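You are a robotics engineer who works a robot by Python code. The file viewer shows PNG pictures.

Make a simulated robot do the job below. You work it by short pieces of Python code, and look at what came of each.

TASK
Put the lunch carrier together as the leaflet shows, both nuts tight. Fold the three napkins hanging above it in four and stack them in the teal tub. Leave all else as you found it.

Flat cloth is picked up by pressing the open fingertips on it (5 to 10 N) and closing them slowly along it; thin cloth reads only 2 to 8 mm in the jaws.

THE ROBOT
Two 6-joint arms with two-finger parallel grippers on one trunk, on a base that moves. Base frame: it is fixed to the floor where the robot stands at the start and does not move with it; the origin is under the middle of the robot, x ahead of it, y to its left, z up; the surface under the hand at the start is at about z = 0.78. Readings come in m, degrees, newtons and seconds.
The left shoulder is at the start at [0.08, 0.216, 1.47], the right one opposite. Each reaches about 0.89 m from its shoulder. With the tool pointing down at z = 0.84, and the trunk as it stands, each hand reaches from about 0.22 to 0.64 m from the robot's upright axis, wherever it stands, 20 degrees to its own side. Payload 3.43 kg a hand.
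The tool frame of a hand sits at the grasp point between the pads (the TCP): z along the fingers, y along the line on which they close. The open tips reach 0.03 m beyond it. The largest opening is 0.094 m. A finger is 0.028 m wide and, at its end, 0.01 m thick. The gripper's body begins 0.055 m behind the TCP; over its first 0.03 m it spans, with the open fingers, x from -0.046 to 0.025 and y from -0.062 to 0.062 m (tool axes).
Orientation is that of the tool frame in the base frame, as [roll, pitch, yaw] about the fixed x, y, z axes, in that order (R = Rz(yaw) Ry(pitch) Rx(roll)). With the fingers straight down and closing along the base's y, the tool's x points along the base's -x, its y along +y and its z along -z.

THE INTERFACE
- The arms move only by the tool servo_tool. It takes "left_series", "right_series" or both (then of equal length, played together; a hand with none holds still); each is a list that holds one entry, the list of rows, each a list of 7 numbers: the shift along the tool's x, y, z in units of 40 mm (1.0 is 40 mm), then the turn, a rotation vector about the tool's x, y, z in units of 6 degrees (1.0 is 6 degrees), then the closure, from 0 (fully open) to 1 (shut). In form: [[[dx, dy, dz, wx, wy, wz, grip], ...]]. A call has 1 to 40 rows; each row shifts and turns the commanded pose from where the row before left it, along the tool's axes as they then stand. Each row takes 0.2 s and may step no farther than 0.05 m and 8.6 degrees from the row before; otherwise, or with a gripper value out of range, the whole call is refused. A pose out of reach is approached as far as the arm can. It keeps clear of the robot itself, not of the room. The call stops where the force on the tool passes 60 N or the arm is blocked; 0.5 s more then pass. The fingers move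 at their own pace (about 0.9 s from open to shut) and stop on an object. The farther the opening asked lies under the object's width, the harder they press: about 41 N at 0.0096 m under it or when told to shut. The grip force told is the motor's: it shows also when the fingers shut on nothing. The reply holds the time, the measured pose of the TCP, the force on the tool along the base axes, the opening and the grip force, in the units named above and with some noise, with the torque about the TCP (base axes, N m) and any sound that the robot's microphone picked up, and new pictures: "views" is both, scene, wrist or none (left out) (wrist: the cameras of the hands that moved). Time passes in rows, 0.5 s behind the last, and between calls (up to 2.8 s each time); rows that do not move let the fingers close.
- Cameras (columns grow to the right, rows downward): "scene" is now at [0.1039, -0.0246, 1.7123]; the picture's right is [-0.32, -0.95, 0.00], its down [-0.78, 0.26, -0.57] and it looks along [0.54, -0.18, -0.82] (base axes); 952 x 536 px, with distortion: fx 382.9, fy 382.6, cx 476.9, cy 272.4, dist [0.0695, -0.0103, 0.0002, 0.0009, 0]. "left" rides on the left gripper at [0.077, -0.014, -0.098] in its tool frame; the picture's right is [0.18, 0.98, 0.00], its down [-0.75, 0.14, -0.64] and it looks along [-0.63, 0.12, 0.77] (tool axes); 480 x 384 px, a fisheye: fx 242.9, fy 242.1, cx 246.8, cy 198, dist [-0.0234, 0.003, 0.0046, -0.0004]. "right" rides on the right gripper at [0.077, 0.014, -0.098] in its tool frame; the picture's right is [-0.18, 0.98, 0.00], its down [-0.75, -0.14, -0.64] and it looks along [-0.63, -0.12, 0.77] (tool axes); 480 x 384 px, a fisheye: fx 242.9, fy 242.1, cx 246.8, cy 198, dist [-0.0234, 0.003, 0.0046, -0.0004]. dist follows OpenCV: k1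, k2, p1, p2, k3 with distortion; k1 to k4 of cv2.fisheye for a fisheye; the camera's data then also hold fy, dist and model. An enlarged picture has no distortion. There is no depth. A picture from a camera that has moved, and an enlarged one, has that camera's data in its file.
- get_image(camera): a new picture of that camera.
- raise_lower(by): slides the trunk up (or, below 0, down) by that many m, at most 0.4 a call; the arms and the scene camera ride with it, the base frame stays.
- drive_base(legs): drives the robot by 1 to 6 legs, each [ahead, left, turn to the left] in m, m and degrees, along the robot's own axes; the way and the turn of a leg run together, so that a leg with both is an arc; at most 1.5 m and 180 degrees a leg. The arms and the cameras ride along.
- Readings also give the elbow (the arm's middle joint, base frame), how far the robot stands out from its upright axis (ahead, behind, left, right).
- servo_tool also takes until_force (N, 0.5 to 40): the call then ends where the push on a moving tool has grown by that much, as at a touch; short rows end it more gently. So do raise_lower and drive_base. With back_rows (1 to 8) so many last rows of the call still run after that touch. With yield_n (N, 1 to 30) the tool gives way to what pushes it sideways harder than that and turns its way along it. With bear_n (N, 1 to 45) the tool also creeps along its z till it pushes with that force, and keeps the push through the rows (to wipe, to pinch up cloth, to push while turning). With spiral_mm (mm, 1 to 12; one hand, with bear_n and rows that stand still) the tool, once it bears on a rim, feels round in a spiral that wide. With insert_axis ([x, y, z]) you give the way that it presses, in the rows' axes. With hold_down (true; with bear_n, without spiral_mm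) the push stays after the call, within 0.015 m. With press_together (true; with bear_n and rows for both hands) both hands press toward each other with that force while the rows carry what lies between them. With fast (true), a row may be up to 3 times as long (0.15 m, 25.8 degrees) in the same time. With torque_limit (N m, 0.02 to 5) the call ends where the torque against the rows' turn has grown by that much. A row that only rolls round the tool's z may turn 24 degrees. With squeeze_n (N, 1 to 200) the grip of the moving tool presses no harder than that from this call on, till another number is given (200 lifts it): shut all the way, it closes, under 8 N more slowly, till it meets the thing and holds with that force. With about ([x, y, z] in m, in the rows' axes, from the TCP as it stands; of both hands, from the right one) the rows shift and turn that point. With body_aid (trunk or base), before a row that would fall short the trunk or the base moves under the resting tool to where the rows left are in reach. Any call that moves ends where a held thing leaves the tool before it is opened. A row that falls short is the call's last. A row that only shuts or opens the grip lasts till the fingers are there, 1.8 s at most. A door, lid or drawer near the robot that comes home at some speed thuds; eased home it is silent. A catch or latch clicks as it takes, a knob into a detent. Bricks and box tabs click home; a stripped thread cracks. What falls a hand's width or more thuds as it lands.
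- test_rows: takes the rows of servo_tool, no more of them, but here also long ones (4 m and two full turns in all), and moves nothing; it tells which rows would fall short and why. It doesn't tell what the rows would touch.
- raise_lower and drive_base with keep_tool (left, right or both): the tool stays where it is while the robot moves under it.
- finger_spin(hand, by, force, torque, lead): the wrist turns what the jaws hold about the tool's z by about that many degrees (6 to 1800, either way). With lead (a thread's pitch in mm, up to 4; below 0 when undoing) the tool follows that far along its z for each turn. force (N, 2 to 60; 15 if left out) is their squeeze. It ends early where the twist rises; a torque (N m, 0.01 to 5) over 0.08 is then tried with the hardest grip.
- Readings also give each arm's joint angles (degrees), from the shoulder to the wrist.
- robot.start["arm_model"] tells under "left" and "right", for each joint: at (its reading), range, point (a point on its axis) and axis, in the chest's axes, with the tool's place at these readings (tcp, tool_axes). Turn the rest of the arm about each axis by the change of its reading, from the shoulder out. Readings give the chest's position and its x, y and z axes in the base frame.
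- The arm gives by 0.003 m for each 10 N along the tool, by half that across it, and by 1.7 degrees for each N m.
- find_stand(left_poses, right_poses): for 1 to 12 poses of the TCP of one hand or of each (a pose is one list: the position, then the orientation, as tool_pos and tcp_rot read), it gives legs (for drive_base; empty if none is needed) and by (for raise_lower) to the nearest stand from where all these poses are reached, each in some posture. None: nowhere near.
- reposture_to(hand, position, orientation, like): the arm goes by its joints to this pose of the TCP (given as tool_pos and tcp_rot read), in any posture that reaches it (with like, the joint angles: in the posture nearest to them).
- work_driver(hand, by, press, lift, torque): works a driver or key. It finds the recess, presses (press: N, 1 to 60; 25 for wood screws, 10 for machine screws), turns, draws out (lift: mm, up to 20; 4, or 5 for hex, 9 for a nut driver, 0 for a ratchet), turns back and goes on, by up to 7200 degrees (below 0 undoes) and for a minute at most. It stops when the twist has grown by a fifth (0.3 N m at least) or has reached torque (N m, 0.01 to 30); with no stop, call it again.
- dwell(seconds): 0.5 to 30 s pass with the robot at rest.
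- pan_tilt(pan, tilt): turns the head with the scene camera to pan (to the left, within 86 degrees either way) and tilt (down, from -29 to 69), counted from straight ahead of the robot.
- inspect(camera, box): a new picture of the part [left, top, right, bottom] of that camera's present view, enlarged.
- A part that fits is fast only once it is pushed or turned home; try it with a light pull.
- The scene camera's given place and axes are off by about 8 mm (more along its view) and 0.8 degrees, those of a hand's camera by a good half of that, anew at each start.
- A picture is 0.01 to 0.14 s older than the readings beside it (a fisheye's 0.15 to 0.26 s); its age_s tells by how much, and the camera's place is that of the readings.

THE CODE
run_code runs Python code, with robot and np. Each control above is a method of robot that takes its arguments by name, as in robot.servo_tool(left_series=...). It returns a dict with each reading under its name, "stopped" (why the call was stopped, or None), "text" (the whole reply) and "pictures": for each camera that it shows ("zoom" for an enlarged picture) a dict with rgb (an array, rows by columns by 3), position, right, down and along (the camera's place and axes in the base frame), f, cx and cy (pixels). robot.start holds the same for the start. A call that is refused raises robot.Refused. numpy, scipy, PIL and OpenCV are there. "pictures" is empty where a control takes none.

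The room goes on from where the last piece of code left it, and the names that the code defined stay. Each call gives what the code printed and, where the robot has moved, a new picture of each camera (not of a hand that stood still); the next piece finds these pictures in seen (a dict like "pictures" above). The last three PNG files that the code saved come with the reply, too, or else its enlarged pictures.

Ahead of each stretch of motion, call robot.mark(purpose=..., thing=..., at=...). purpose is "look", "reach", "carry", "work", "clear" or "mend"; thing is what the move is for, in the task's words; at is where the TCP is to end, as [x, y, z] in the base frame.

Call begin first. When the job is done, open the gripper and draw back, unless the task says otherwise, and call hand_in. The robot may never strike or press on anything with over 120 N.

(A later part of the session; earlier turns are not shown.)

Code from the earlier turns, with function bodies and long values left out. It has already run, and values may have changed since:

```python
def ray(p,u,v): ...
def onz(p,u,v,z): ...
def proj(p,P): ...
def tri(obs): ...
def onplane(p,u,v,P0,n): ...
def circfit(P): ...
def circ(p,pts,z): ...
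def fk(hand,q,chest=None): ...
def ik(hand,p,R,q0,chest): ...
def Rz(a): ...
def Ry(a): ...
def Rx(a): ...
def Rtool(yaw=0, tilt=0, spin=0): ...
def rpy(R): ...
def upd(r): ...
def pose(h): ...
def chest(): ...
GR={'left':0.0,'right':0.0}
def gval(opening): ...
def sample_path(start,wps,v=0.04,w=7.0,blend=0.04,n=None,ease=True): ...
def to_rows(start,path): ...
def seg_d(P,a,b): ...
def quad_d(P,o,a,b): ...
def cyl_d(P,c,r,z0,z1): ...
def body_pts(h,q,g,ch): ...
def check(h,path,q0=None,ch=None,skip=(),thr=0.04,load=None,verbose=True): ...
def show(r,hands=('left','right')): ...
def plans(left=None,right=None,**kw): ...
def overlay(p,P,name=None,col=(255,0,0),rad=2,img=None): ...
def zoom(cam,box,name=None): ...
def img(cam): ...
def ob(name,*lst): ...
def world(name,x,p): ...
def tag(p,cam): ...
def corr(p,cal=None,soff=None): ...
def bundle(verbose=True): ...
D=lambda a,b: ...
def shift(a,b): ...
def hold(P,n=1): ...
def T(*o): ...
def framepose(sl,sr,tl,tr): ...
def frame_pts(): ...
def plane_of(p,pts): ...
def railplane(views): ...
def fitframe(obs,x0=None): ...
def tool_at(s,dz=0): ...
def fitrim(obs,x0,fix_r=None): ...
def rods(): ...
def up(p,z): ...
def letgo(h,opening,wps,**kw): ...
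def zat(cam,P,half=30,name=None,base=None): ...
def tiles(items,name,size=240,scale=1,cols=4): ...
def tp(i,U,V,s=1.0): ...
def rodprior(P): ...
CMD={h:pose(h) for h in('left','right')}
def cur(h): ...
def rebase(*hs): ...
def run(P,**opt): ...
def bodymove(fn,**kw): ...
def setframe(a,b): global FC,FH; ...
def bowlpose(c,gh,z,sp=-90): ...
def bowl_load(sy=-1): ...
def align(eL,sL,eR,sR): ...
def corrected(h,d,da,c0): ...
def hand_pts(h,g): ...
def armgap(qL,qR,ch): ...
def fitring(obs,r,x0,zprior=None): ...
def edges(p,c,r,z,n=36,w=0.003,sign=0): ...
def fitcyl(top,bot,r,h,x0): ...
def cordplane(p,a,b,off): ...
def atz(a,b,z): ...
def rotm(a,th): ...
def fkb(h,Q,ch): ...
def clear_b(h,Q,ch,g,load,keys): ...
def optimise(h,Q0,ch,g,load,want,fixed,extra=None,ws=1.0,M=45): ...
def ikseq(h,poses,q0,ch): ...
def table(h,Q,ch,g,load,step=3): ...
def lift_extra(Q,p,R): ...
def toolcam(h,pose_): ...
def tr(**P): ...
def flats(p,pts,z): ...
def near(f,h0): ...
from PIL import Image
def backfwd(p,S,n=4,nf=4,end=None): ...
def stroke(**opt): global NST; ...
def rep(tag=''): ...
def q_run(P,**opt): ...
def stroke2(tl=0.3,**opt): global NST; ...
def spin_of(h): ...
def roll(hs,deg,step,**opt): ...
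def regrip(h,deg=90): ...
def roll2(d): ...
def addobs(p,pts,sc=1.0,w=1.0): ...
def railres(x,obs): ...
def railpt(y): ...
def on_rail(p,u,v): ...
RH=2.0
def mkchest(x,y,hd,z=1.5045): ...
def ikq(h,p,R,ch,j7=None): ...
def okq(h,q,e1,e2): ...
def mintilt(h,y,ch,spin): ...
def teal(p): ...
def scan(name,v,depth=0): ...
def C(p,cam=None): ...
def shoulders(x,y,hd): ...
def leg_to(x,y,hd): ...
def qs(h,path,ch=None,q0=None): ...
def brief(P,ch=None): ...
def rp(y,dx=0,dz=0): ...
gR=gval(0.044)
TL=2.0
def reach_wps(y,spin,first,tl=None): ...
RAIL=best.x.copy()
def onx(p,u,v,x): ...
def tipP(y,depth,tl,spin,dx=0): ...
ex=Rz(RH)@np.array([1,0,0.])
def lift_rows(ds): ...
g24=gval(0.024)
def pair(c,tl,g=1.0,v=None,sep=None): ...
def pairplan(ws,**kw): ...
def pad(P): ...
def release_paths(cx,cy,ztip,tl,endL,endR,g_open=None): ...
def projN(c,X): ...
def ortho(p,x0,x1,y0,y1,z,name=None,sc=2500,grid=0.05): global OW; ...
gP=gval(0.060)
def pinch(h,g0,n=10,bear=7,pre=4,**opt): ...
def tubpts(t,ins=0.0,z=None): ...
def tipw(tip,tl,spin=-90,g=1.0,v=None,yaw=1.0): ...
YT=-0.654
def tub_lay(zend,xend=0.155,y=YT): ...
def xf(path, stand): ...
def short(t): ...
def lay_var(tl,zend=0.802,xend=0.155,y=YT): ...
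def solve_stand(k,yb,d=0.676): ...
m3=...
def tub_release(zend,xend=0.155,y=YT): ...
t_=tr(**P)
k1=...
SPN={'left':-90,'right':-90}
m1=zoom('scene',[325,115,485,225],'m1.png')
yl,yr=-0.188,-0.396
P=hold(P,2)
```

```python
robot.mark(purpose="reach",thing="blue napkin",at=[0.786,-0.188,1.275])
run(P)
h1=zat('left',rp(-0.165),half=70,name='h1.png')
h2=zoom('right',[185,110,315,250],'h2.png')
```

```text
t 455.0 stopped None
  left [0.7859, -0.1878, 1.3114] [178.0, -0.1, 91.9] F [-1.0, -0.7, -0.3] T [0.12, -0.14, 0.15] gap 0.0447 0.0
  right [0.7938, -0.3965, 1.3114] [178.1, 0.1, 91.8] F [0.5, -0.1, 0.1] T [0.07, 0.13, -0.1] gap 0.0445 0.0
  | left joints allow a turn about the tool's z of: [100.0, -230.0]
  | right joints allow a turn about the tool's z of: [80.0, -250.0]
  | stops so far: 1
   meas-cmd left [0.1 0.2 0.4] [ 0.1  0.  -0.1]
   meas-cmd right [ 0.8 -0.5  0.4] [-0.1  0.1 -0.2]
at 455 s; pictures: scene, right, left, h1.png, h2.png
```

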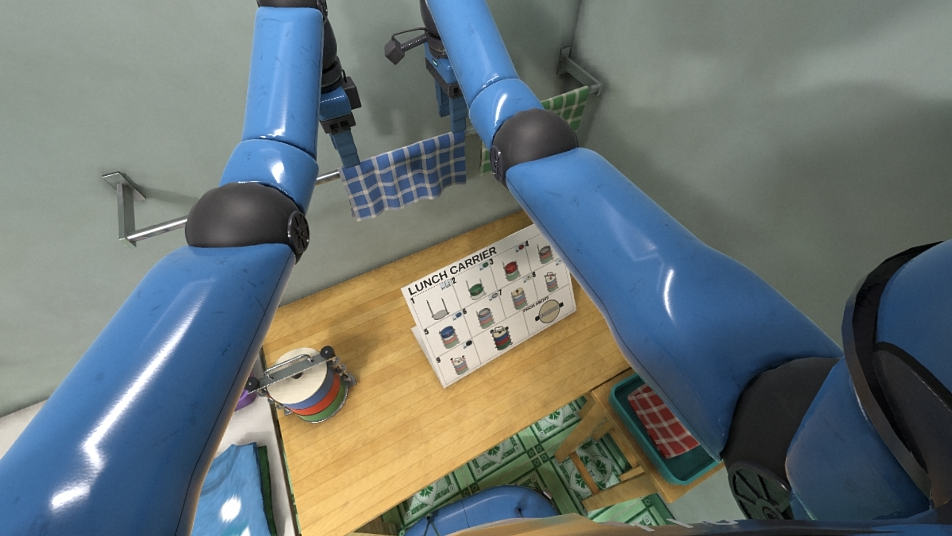

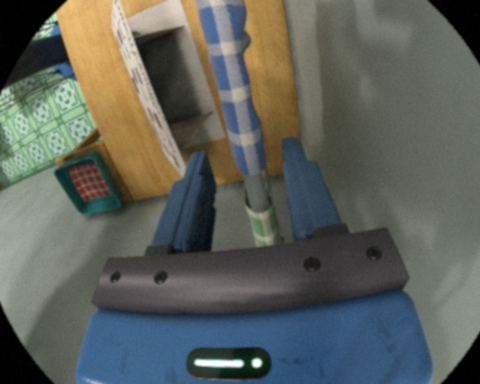

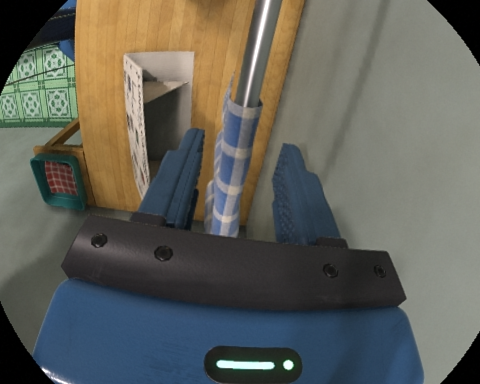

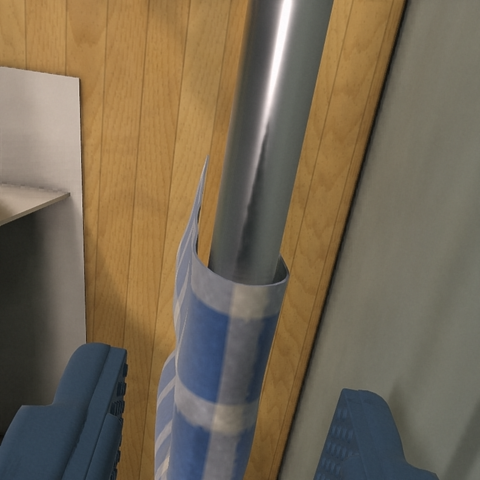

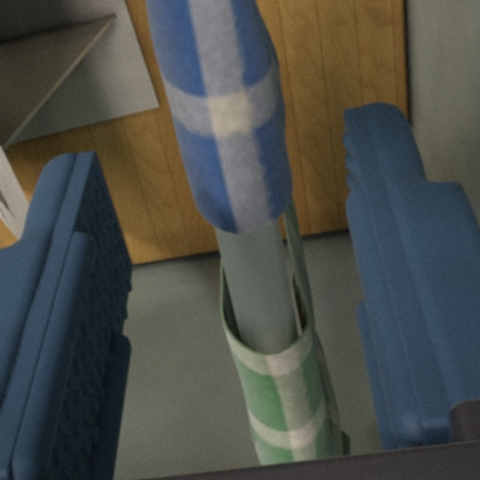

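```python
def dxr(p,u,v,z): 
    q=onz(corr(p),u,v,z); return round(float(q[1]),4),round(float((q[0]-railpt(q[1])[0])*1000),1)
print('L rail',[dxr(h1,u,v,1.251) for u,v in [(251,5),(333,5),(210,262),(276,275)]])
print('R rail',[dxr(h2,u,v,1.251) for u,v in [(216,235),(278,222),(238,335),(299,335)]])
print('L mid',[dxr(h1,u,v,1.262) for u,v in [(233,285),(226,350),(215,415)]],'stripe back',[dxr(h1,u,v,1.261) for u,v in [(268,288),(259,350)]])
print('R mid',[dxr(h2,u,v,1.262) for u,v in [(190,5),(209,110),(234,215)]],'stripe back',[dxr(h2,u,v,1.261) for u,v in [(232,5),(250,110),(270,210)]])
print('ends',dxr(h1,245,286,1.262),dxr(h2,243,234,1.262))
```

```text
L rail [(-0.1152, -7.1), (-0.1118, 8.2), (-0.1628, -7.5), (-0.1624, 8.5)]
R rail [(-0.427, -6.7), (-0.4257, 9.1), (-0.4614, -7.3), (-0.4644, 9.5)]
L mid [(-0.1633, -2.2), (-0.1786, -1.1), (-0.1964, -0.9)] stripe back [(-0.1626, 5.9), (-0.1774, 6.9)]
R mid [(-0.3663, -0.0), (-0.3881, -0.8), (-0.4147, -0.3)] stripe back [(-0.3679, 7.8), (-0.39, 7.6), (-0.4154, 8.0)]
ends (-0.1629, 0.5) (-0.4202, 0.8)
at 455 s; pictures: none, as the robot has not moved
```

```python
rebase('left','right')
def strip_in(ys,dxs,stroke,d0=0.003,off=0.006,depth=0.011):
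    out={}
    for h in ('left','right'):
        y=ys[h]; dx=dxs[h]; st=stroke[h]; g=GR[h]
        a,R=tipP(y,depth-st,TL,SPN[h],dx+off); b,_=tipP(y,depth,TL,SPN[h],dx+off); c,_=tipP(y,depth,TL,SPN[h],dx)
        s=list(sample_path(cur(h),[(a+[-0.002,0,0.018],R,g,0.01),(a,R,g,0.008)],blend=0.008,n=5))
        s+=[(a,R,g),(a,R,1.0),(a,R,1.0)]+[(a+(b-a)*t,R,1.0) for t in (0.25,0.5,0.75,1,1)]+[(b+(c-b)*t,R,1.0) for t in (0.35,0.7,1,1,1,1)]
        out[h]=s
    return pad(out)
ys={'left':-0.188,'right':-0.395}
P=strip_in(ys,{'left':0.0012,'right':0.0008},{'left':0.0075,'right':0.0075})
brief(P); t_=tr(**P); print(t_)
if 'every row' in str(t_):
    robot.mark(purpose="work",thing="blue napkin",at=[0.787,-0.188,1.27])
    run(P,squeeze_n=8)
    k1=zoom('right',[190,85,300,195],'k1.png'); k2=zoom('left',[185,80,305,200],'k2.png'); m1=zoom('scene',[325,115,485,225],'m1.png')
```

```text
left 19 j1 -18.0 -17.0 elbow 29.0 35.0 j6min -107.6 @ 0 j7 -64.0 -64.0 err 0.0 0.0 jump 2.2
right 19 j1 -2.0 -2.0 elbow 30.0 36.0 j6min -107.5 @ 0 j7 84.0 84.0 err 0.0 0.0 jump 2.1
every row is in reach
t 461.3 stopped None
  left [0.7863, -0.1887, 1.2758] [177.6, 0.2, 92.1] F [1.2, -1.8, 8.6] T [0.1, -0.12, 0.21] gap 0.0183 7.0
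  right [0.7936, -0.395, 1.2765] [177.5, 0.1, 92.3] F [2.1, -1.8, 10.3] T [0.21, 0.23, 0.08] gap 0.0185 11.1
  | left joints allow a turn about the tool's z of: [100.0, -230.0]
  | right joints allow a turn about the tool's z of: [80.0, -250.0]
  | stops so far: 1
   meas-cmd left [-1.1 -0.7  5.9] [-0.19 -0.41  0.1 ]
   meas-cmd right [-0.5 -0.   6.6] [-0.08 -0.5   0.3 ]
at 461 s; pictures: scene, right, left, k1.png, k2.png, m1.png
```

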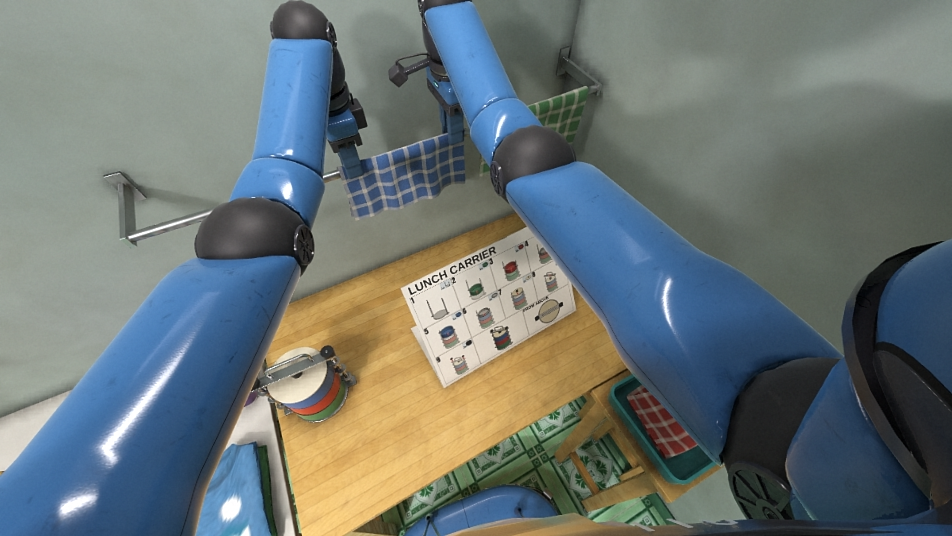

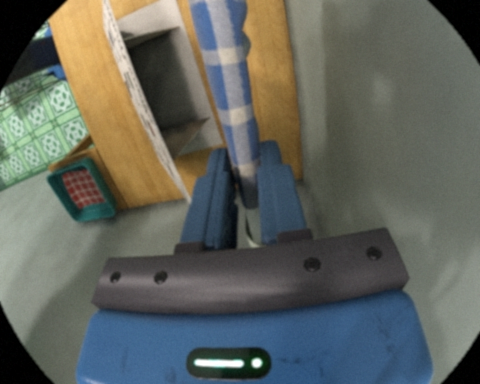

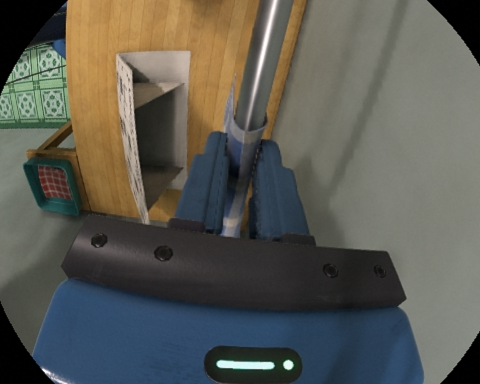

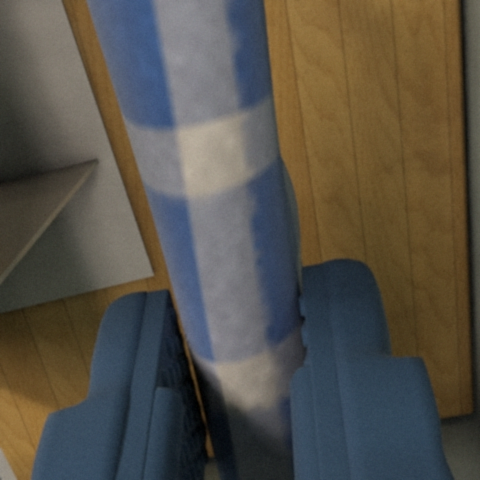

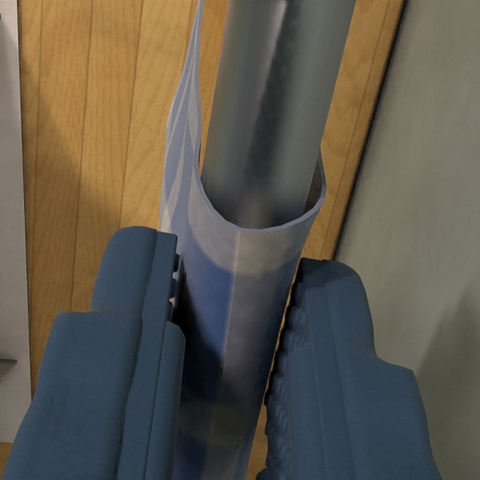

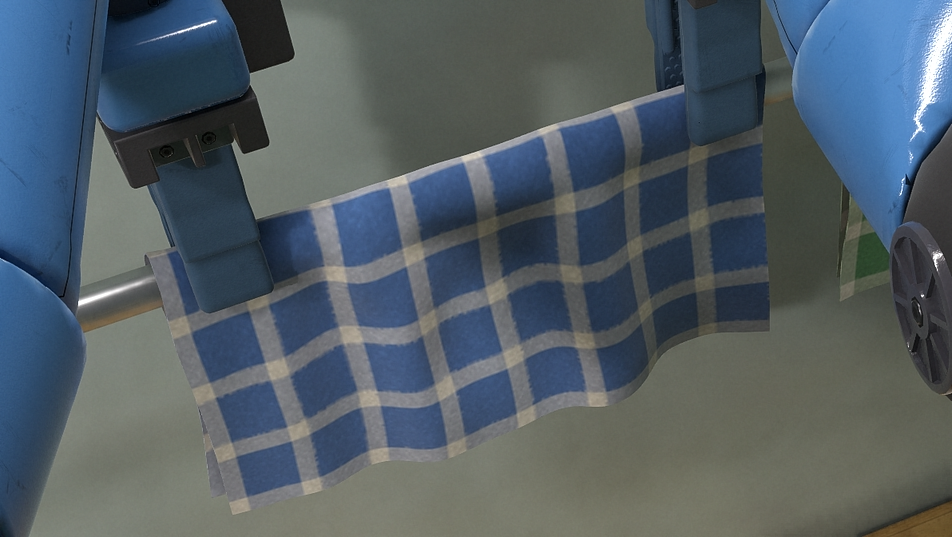

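```python
def stroke_rows(pc,R,st,sgn=1):
    zt=R[:,2]; pa=pc+ex*0.0037*sgn; pb=pa+zt*st
    return [(pc+ex*0.002*sgn,R,g24),(pa,R,g24),(pa+zt*st*0.15,R,g24),(pa+zt*st*0.45,R,g24),(pa+zt*st*0.75,R,g24),(pb,R,g24),(pb,R,1.0),(pb-ex*0.002*sgn,R,1.0)]+[(pb-ex*0.0037*sgn,R,1.0)]*3
P={}
for h in ('left','right'):
    pc=pose(h)[0]+ex*0.0003; R=CMD[h][1]
    P[h]=[(pc,R,1.0),(pc,R,g24)]+stroke_rows(pc,R,0.0065)
run(P,squeeze_n=10)
k1=zoom('right',[190,85,300,195],'k1.png'); k2=zoom('left',[185,80,305,200],'k2.png'); m1=zoom('scene',[325,115,485,225],'m1.png')
```

```text
t 465.1 stopped None
  left [0.7868, -0.1892, 1.2693] [178.1, 0.1, 92.1] F [0.5, -1.1, 0.0] T [0.08, 0.01, 0.13] gap 0.019 10.3
  right [0.7945, -0.3952, 1.2704] [177.8, 0.0, 92.3] F [2.2, -2.0, 0.0] T [0.15, 0.09, 0.02] gap 0.019 9.8
  | left joints allow a turn about the tool's z of: [100.0, -230.0]
  | right joints allow a turn about the tool's z of: [80.0, -250.0]
  | stops so far: 1
   meas-cmd left [-0.  -0.5 -0. ] [-0.1  0.1  0.1]
   meas-cmd right [ 0.4 -0.2  0.4] [ 0.01 -0.2   0.3 ]
at 465 s; pictures: scene, right, left, k1.png, k2.png, m1.png
```

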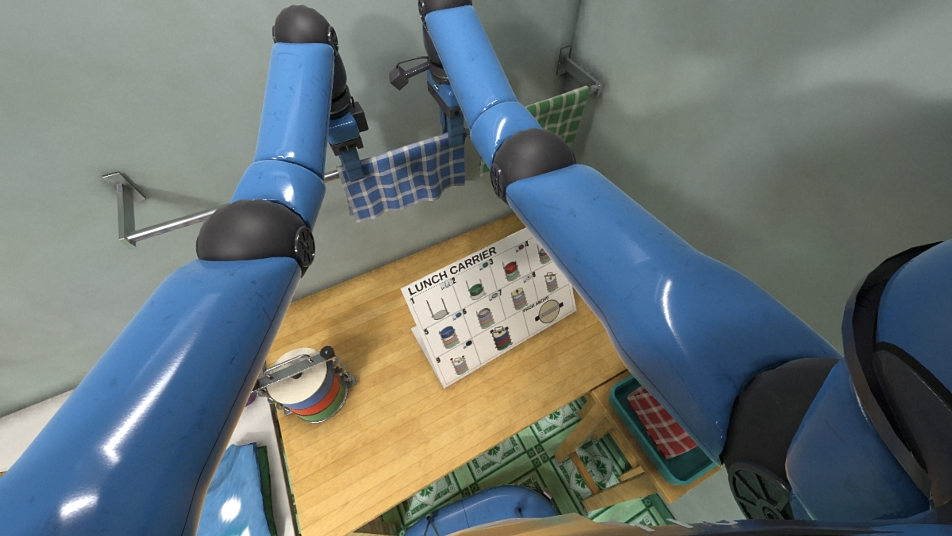

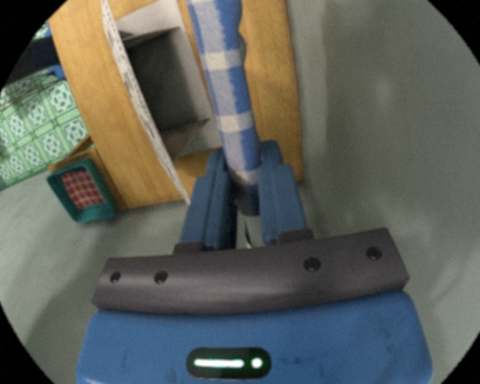

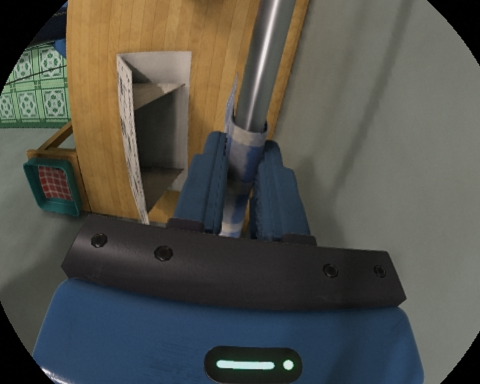

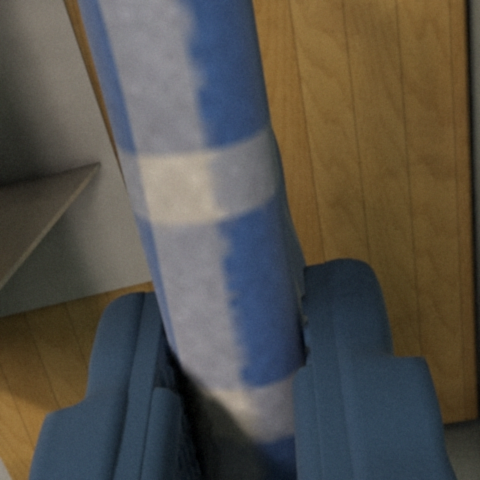

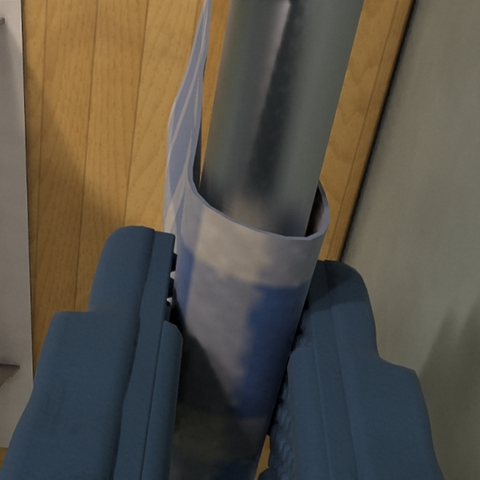

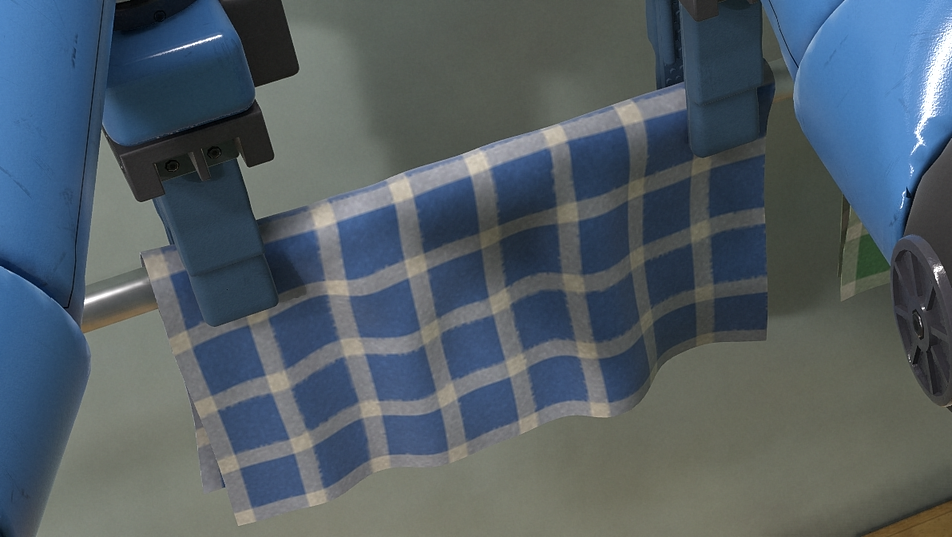

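```python
robot.mark(purpose="carry",thing="blue napkin",at=[0.787,-0.189,1.304])
STRIP=[0.003,0.006,0.009,0.0115,0.0135,0.015,0.0165,0.018,0.019,0.020,0.021,0.022,0.023,0.025,0.028,0.033,0.033]
run(lift_rows(STRIP))
k1=zoom('right',[190,85,300,195],'k1.png'); k2=zoom('left',[185,80,305,200],'k2.png'); m1=zoom('scene',[325,105,485,225],'m1.png')
```

```text
t 468.9 stopped None
  left [0.7872, -0.1892, 1.3022] [178.1, 0.2, 92.1] F [-1.6, -1.1, 0.1] T [0.23, -0.2, 0.08] gap 0.0116 8.7
  right [0.7943, -0.3948, 1.3024] [177.9, -0.1, 92.1] F [0.7, -1.4, -1.2] T [0.28, 0.36, -0.06] gap 0.0113 9.2
  | left joints allow a turn about the tool's z of: [100.0, -230.0]
  | right joints allow a turn about the tool's z of: [80.0, -250.0]
  | stops so far: 1
   meas-cmd left [ 0.4 -0.5 -0.1] [-0.2   0.09  0.1 ]
   meas-cmd right [ 0.2  0.2 -0.6] [ 0.1 -0.1  0.1]
at 469 s; pictures: scene, right, left, k1.png, k2.png, m1.png
```

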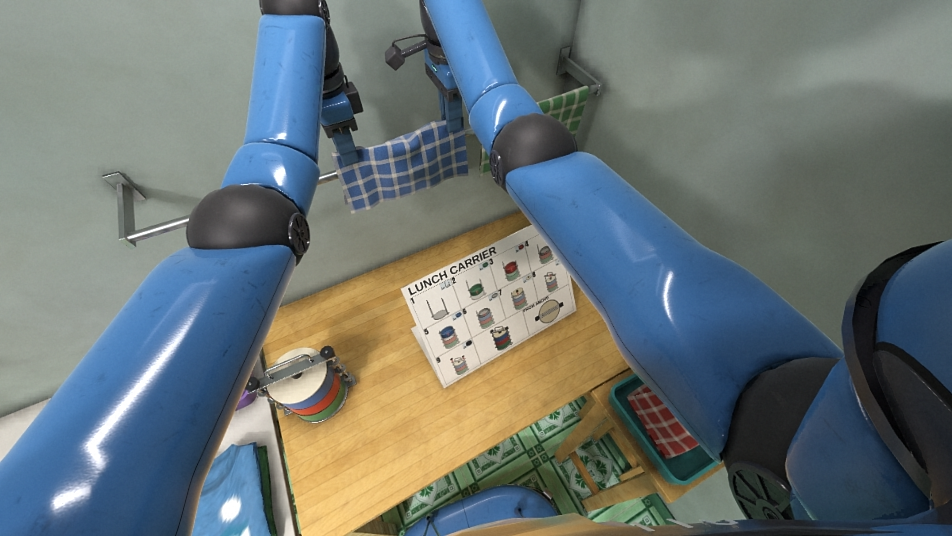

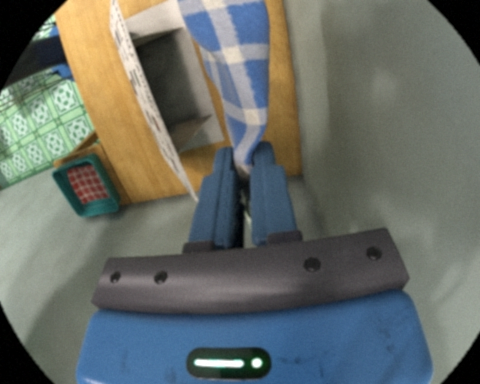

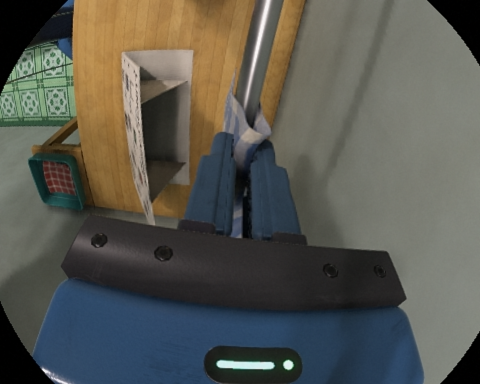

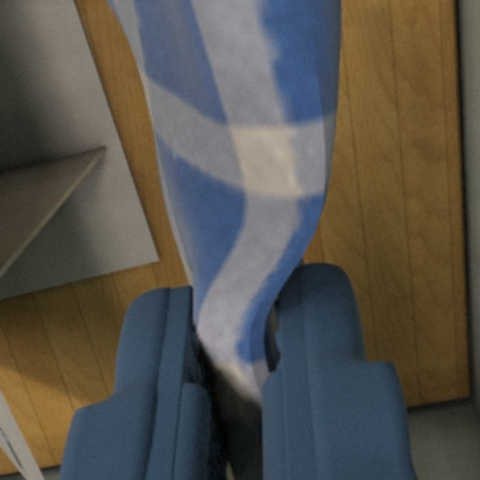

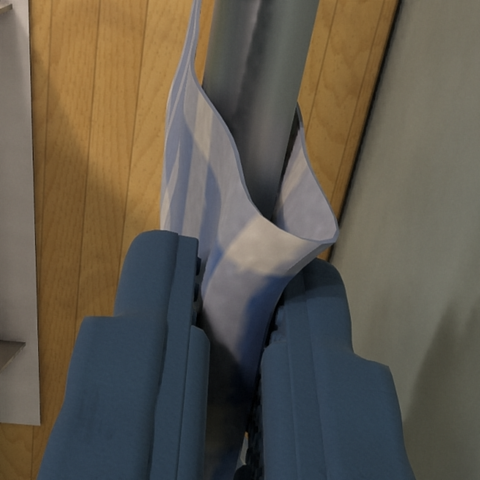

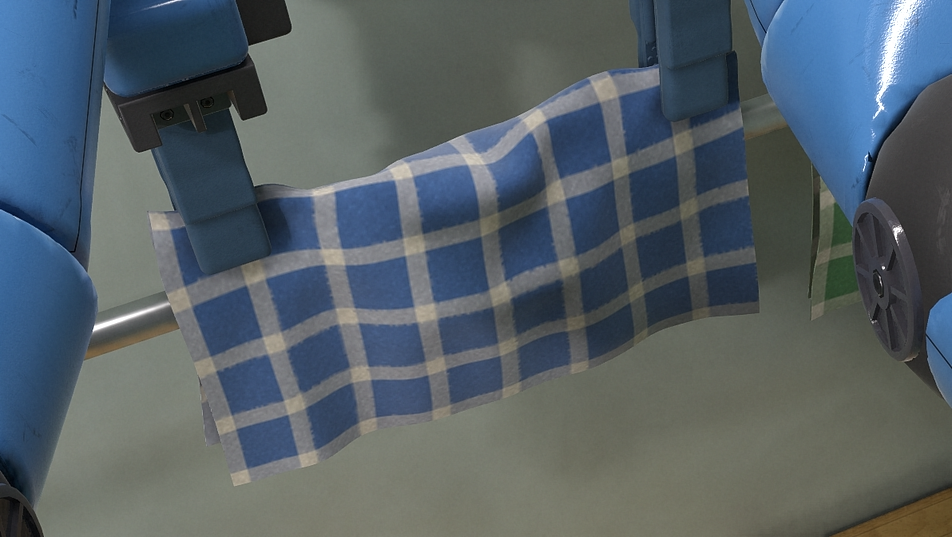

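```python
def tips():
    return [CMD[h][0]+CMD[h][1][:,2]*0.03 for h in ('left','right')]
rebase('left','right'); tipL,tipR=tips(); SEP=float(np.linalg.norm(tipL-tipR))+0.002; c0=(tipL+tipR)/2; print(SEP,c0)
CY=-0.055
ws=[pair(c0+[-0.006,0,0.035],22,v=0.008),pair(c0+[-0.07,0.005,0.085],44,v=0.025),pair(c0+[-0.165,0.04,0.06],53,v=0.035),pair([0.535,-0.14,1.185],42,v=0.04),pair([0.505,CY-0.01,1.06],27,v=0.035),pair([0.507,CY,0.945],15,v=0.022)]
P=hold(pairplan(ws,blend=0.04),4)
brief(P); t_=tr(**P); print(t_)
for h in P: check(h,P[h],thr=0.03,skip=('napkins',))
if 'every row' in str(t_):
    run(P,squeeze_n=25)
    k1=zoom('right',[170,40,330,200],'k1.png'); k2=zoom('left',[165,40,325,200],'k2.png'); m3=zat('scene',[0.50,-0.05,0.87],half=90,name='m3.png')
```

```text
0.20756547361828726 [ 0.7918 -0.292   1.2723]
left 31 j1 -35.0 -2.0 elbow 41.0 144.0 j6min -111.9 @ 5 j7 -80.0 -64.0 err 0.0 0.0 jump 9.7
right 31 j1 -37.0 0.0 elbow 43.0 140.0 j6min -111.6 @ 4 j7 84.0 116.0 err 0.0 0.0 jump 10.2
every row is in reach
left n 31 ikerr 0.0mm 0.0deg @1 jump 10 qend [-2, -12, 0, 114, -3, -87, -80] {'rail': (0.014, 'hand', 0)}
right n 31 ikerr 0.0mm 0.0deg @1 jump 10 qend [-35, 3, 0, 98, -7, -88, 116] {'rail': (0.013, 'hand', 0)}
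t 475.3 stopped None
  left [0.4954, 0.0497, 0.9739] [165.0, -0.3, 92.0] F [0.4, -1.0, -0.3] T [0.13, 0.01, 0.14] gap 0.0098 23.8
  right [0.5026, -0.1595, 0.9742] [165.1, -0.1, 92.0] F [-0.6, -0.4, 0.8] T [0.1, 0.02, 0.01] gap 0.0097 25.1
  | left joints allow a turn about the tool's z of: [90.0, -250.0]
  | right joints allow a turn about the tool's z of: [50.0, -280.0]
  | stops so far: 1
   meas-cmd left [-0.2  1.3 -0.1] [ 0.3   0.01 -0.  ]
   meas-cmd right [-0.3 -0.5  0.2] [0.1 0.1 0. ]
at 475 s; pictures: scene, right, left, k1.png, k2.png, m3.png
```

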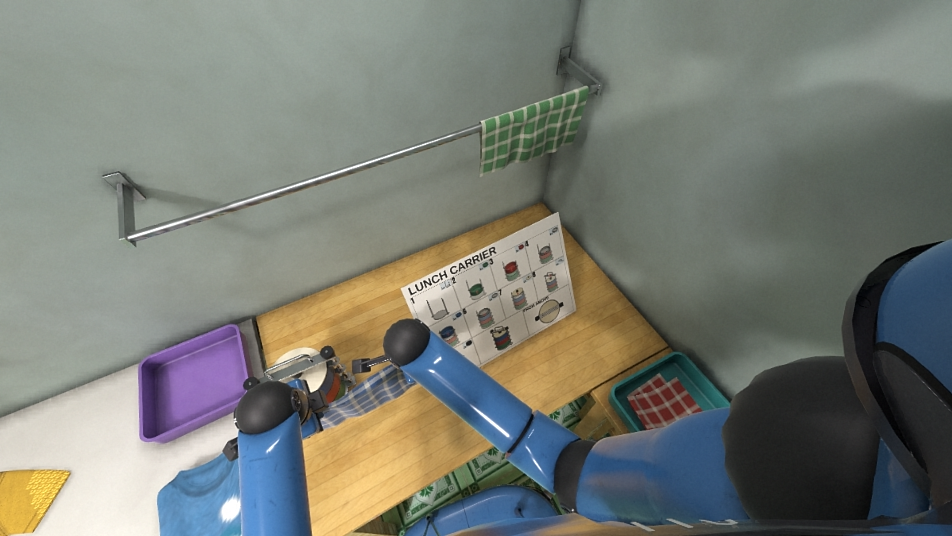

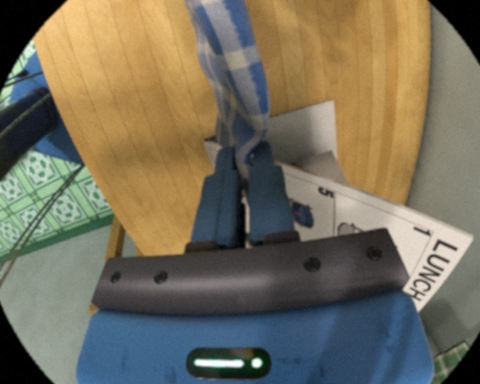

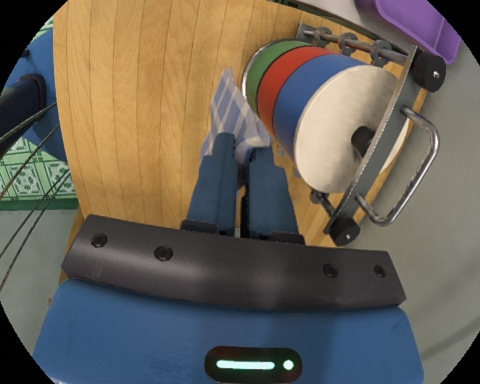

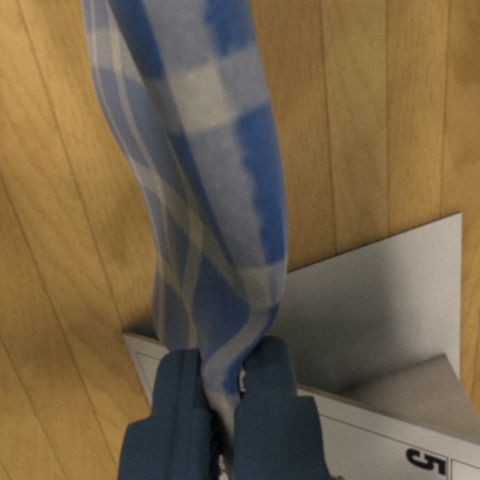

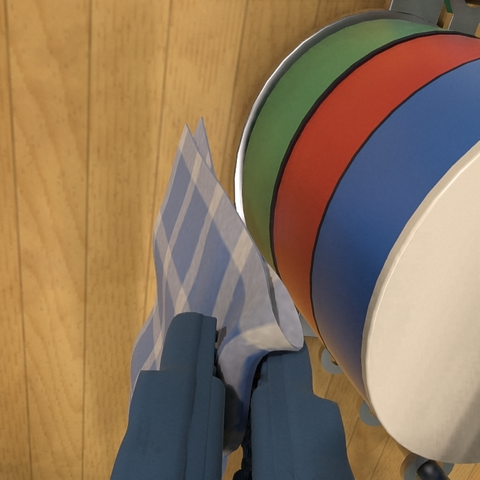

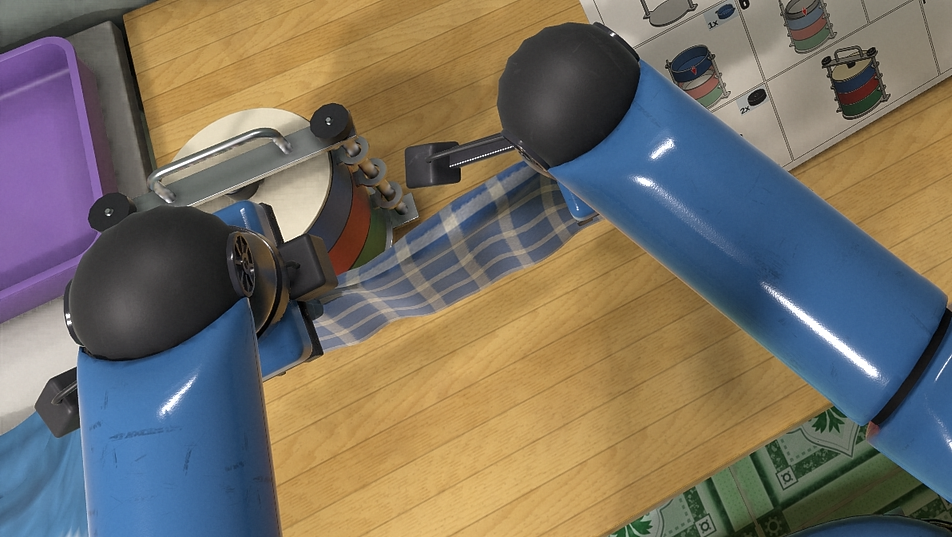

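```python
def lay_ws(cy,xe=0.362,tl=25):
    return [pair([xe+0.143,cy,0.915],15,v=0.014),pair([xe+0.126,cy,0.898],16,v=0.014),pair([xe+0.099,cy,0.882],18,v=0.016),pair([xe+0.016,cy,0.803],tl,v=0.016),pair([xe,cy,0.793],tl,v=0.010)]
P=hold(pairplan(lay_ws(CY),blend=0.015),2)
brief(P); t_=tr(**P); print(t_)
if 'every row' in str(t_):
    run(P)
    m3=zat('scene',[0.42,-0.05,0.78],half=90,name='m3.png')
```

```text
left 19 j1 -18.0 -2.0 elbow 97.0 113.0 j6min -85.9 @ 0 j7 -80.0 -54.0 err 0.0 0.0 jump 3.7
right 19 j1 -57.0 -35.0 elbow 86.0 97.0 j6min -86.9 @ 0 j7 116.0 149.0 err 0.0 0.0 jump 3.7
every row is in reach
t 479.4 stopped None
  left [0.346, 0.0501, 0.82] [155.0, -0.1, 91.9] F [-0.7, 0.1, 0.0] T [-0.01, -0.19, 0.15] gap 0.0098 23.9
  right [0.3525, -0.1598, 0.8208] [155.0, 0.0, 91.9] F [1.7, -1.0, 1.1] T [0.42, 0.57, 0.09] gap 0.0095 24.5
  | left joints allow a turn about the tool's z of: [120.0, -220.0]
  | right joints allow a turn about the tool's z of: [20.0, -320.0]
  | stops so far: 1
   meas-cmd left [ 0.3  1.8 -0.2] [ 0.1  0.  -0.1]
   meas-cmd right [-0.5 -0.6  0.6] [ 0.  -0.  -0.1]
at 479 s; pictures: scene, right, left, m3.png
```

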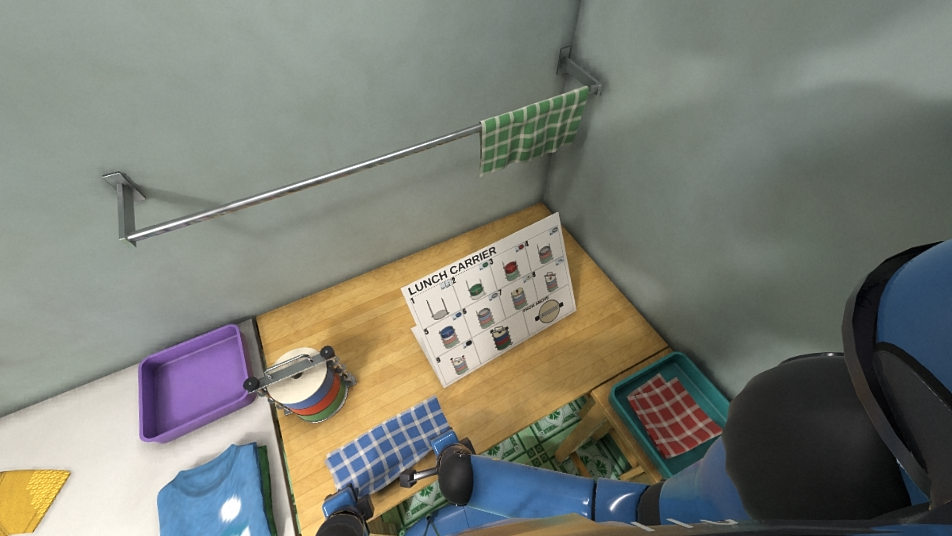

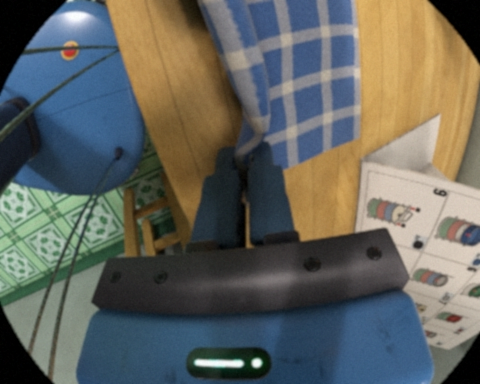

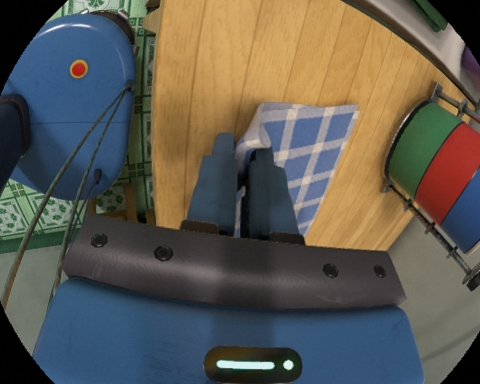

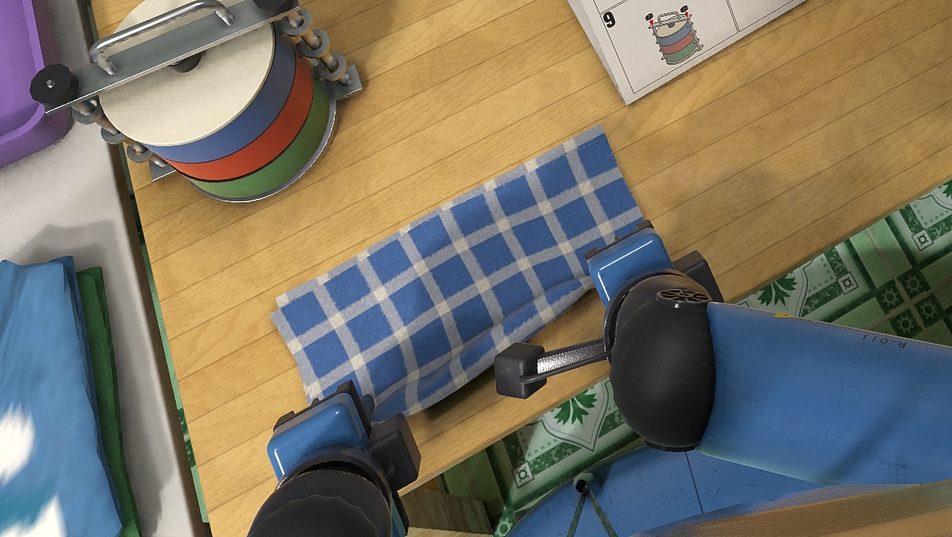

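```python
g30=gval(0.030)
P=hold(release_paths(0.362,CY,0.793,25,[(np.array([0.40,0.15,0.97]),Rtool(RH,8,-90),gR)],[(np.array([0.395,CY-0.03,0.915]),Rtool(RH,0,-35),gP),(np.array([0.405,CY,0.89]),Rtool(RH,0,0),gP)],g_open=g30),2)
brief(P); t_=tr(**P); print(t_)
print([round(float(np.linalg.norm(a[0]-b[0])),3) for a,b in zip(P['left'],P['right'])])
if 'every row' in str(t_):
    robot.mark(purpose="clear",thing="blue napkin",at=[0.405,CY,0.89])
    run(P)
    k1=img('right'); _=ortho(k1,0.30,0.52,-0.23,0.13,0.784,'o1.png')
    k2=zat('left',[0.41,0.07,0.783],half=65,name='k2.png')
```

```text
left 22 j1 -18.0 24.0 elbow 97.0 122.0 j6min -92.0 @ 11 j7 -105.0 -54.0 err 0.0 0.0 jump 9.9
right 22 j1 -57.0 -49.0 elbow 78.0 99.0 j6min -91.1 @ 13 j7 43.0 149.0 err 0.0 0.0 jump 7.3
left hand would fall short: row 11 (row 11: the arm would meet the robot's body; short by 0.018 m and 0.0 degrees; the last pose is in reach with the trunk moved by -0.05 m; with body_aid the robot looks for a place from which the rows are in reach)
[0.208, 0.208, 0.208, 0.208, 0.208, 0.206, 0.214, 0.232, 0.25, 0.269, 0.274, 0.264, 0.255, 0.246, 0.239, 0.234, 0.23, 0.226, 0.222, 0.22, 0.22, 0.22]
at 479 s; pictures: scene
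```

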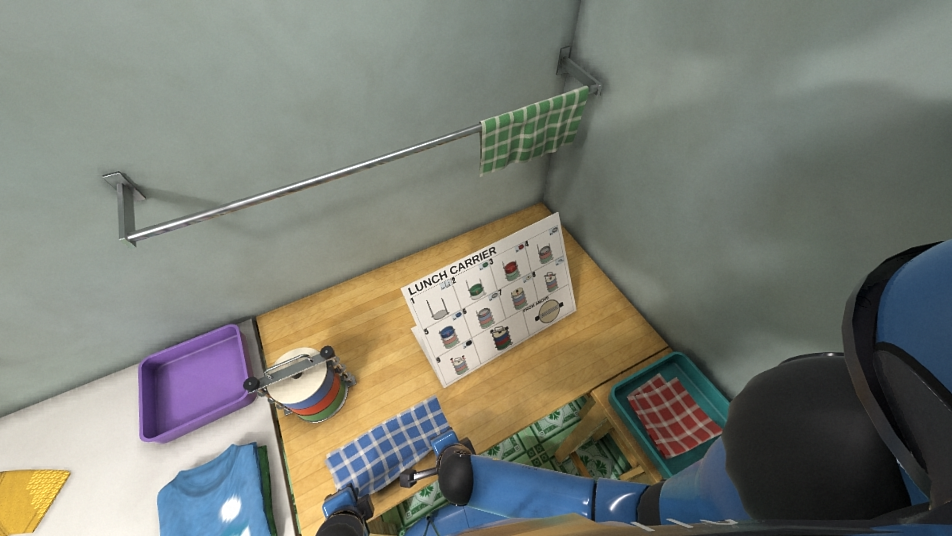

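```python
P=hold(release_paths(0.362,CY,0.793,25,[(np.array([0.435,0.135,0.96]),Rtool(RH,4,-90),gR)],[(np.array([0.395,CY-0.03,0.915]),Rtool(RH,0,-35),gP),(np.array([0.405,CY,0.89]),Rtool(RH,0,0),gP)],g_open=g30),2)
brief(P); t_=tr(**P); print(t_)
for h in P: check(h,P[h],thr=0.03,skip=('napkins','table'))
if 'every row' in str(t_):
    robot.mark(purpose="clear",thing="blue napkin",at=[0.405,CY,0.89])
    run(P)
    k1=img('right'); _=ortho(k1,0.30,0.52,-0.23,0.13,0.784,'o1.png')
    k2=zat('left',[0.41,0.07,0.783],half=65,name='k2.png')
```

```text
left 22 j1 -18.0 17.0 elbow 97.0 116.0 j6min -96.1 @ 11 j7 -99.0 -54.0 err 0.0 0.0 jump 8.3
right 22 j1 -57.0 -49.0 elbow 78.0 99.0 j6min -91.1 @ 13 j7 43.0 149.0 err 0.0 0.0 jump 7.3
every row is in reach
left n 22 ikerr 0.0mm 0.0deg @6 jump 8 qend [17, -16, 0, 116, 1, -96, -99] {}
right n 22 ikerr 0.0mm 0.0deg @4 jump 7 qend [-52, 9, 0, 78, 0, -86, 43] {}
t 483.8 stopped None
  left [0.4352, 0.1363, 0.9599] [176.1, -0.1, 92.0] F [0.1, -1.5, -1.1] T [0.23, -0.11, 0.11] gap 0.0448 0.1
  right [0.4049, -0.0555, 0.8909] [-179.8, -0.2, -177.6] F [0.5, -0.6, 0.1] T [0.13, 0.26, -0.01] gap 0.0584 0.1
  | left joints allow a turn about the tool's z of: [70.0, -270.0]
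  | right joints allow a turn about the tool's z of: [130.0, -210.0]
  | stops so far: 1
   meas-cmd left [ 0.2  1.3 -0.1] [0.1 0.1 0. ]
   meas-cmd right [-0.1 -0.5  0.9] [-0.21  0.19  0.4 ]
at 484 s; pictures: scene, right, left, o1.png, k2.png
```

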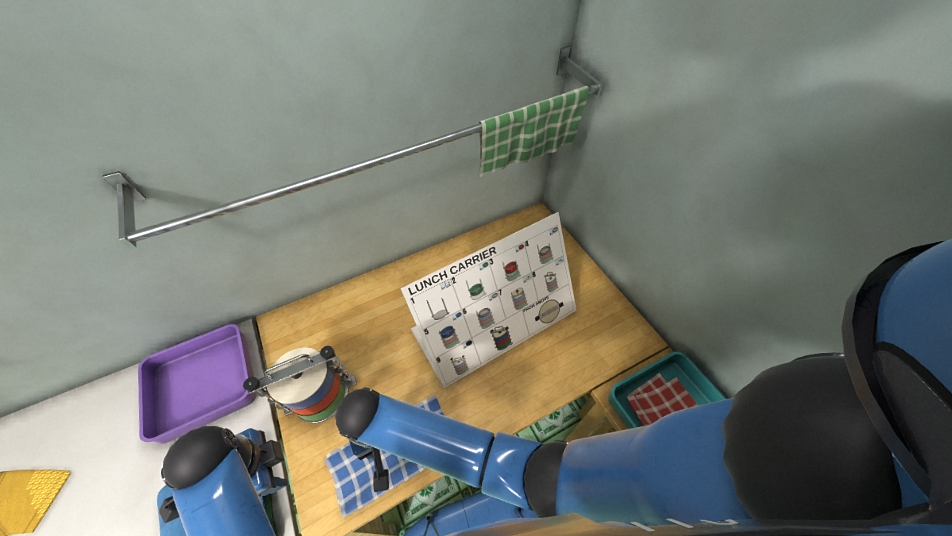

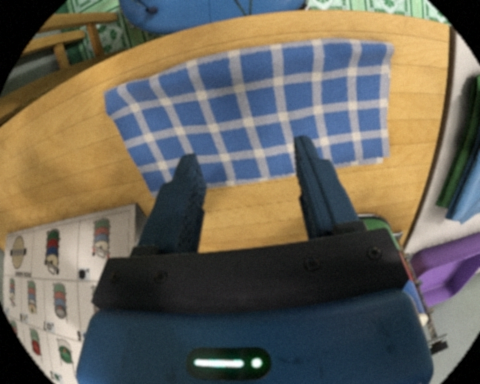

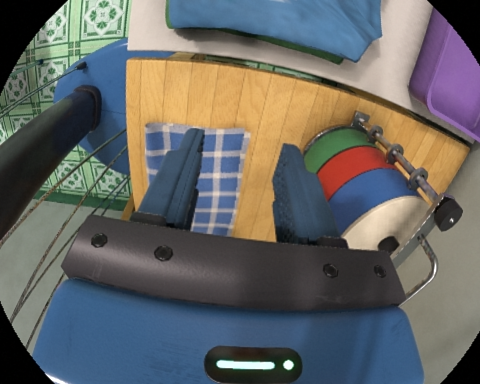

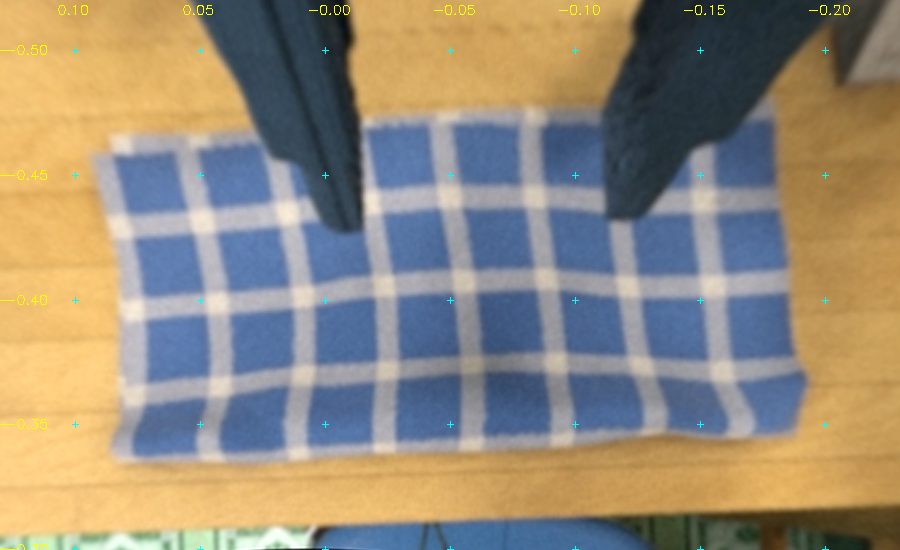

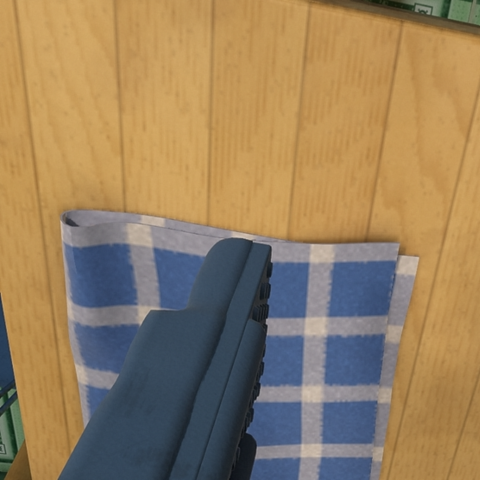

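```python
rebase('left','right')
robot.mark(purpose="reach",thing="blue napkin",at=[0.406,-0.046,0.812])
Rp=Rtool(4,0,0); pp_=np.array([0.406,-0.0462])
P=plans(right=[(np.r_[pp_,0.84],Rp,gP,0.025),(np.r_[pp_,0.8165],Rp,gP,0.012)],blend=0.01)
run(P)
robot.mark(purpose="work",thing="blue napkin",at=[0.406,-0.046,0.811])
r=pinch('right',gP,squeeze_n=30,bear=8,pre=3)
k1=img('right'); _=ortho(k1,0.30,0.52,-0.23,0.13,0.783,'o1.png')
k2=zat('left',[0.42,0.0,0.79],half=70,name='k2.png')
```

```text
t 485.4 stopped None
  right [0.4063, -0.0461, 0.816] [179.9, -0.1, -176.2] F [0.2, -0.5, 0.5] T [0.15, 0.13, 0.08] gap 0.0584 0.2
  | right joints allow a turn about the tool's z of: [130.0, -210.0]
  | stops so far: 1
   meas-cmd right [ 0.3  0.1 -0.5] [ 0.09  0.11 -0.2 ]
t 490.6 stopped None
  left [0.4346, 0.1361, 0.9602] [176.1, -0.1, 92.0] F [-0.1, -1.8, -0.8] T [0.3, -0.14, 0.11] gap 0.0448 0.2
  right [0.4063, -0.0457, 0.8115] [179.9, 0.4, -176.1] F [-0.1, -0.8, 8.0] T [0.09, 0.18, -0.03] gap 0.0108 23.6
  | right joints allow a turn about the tool's z of: [130.0, -210.0]
  | stops so far: 1
at 491 s; pictures: scene, right, o1.png, k2.png
```

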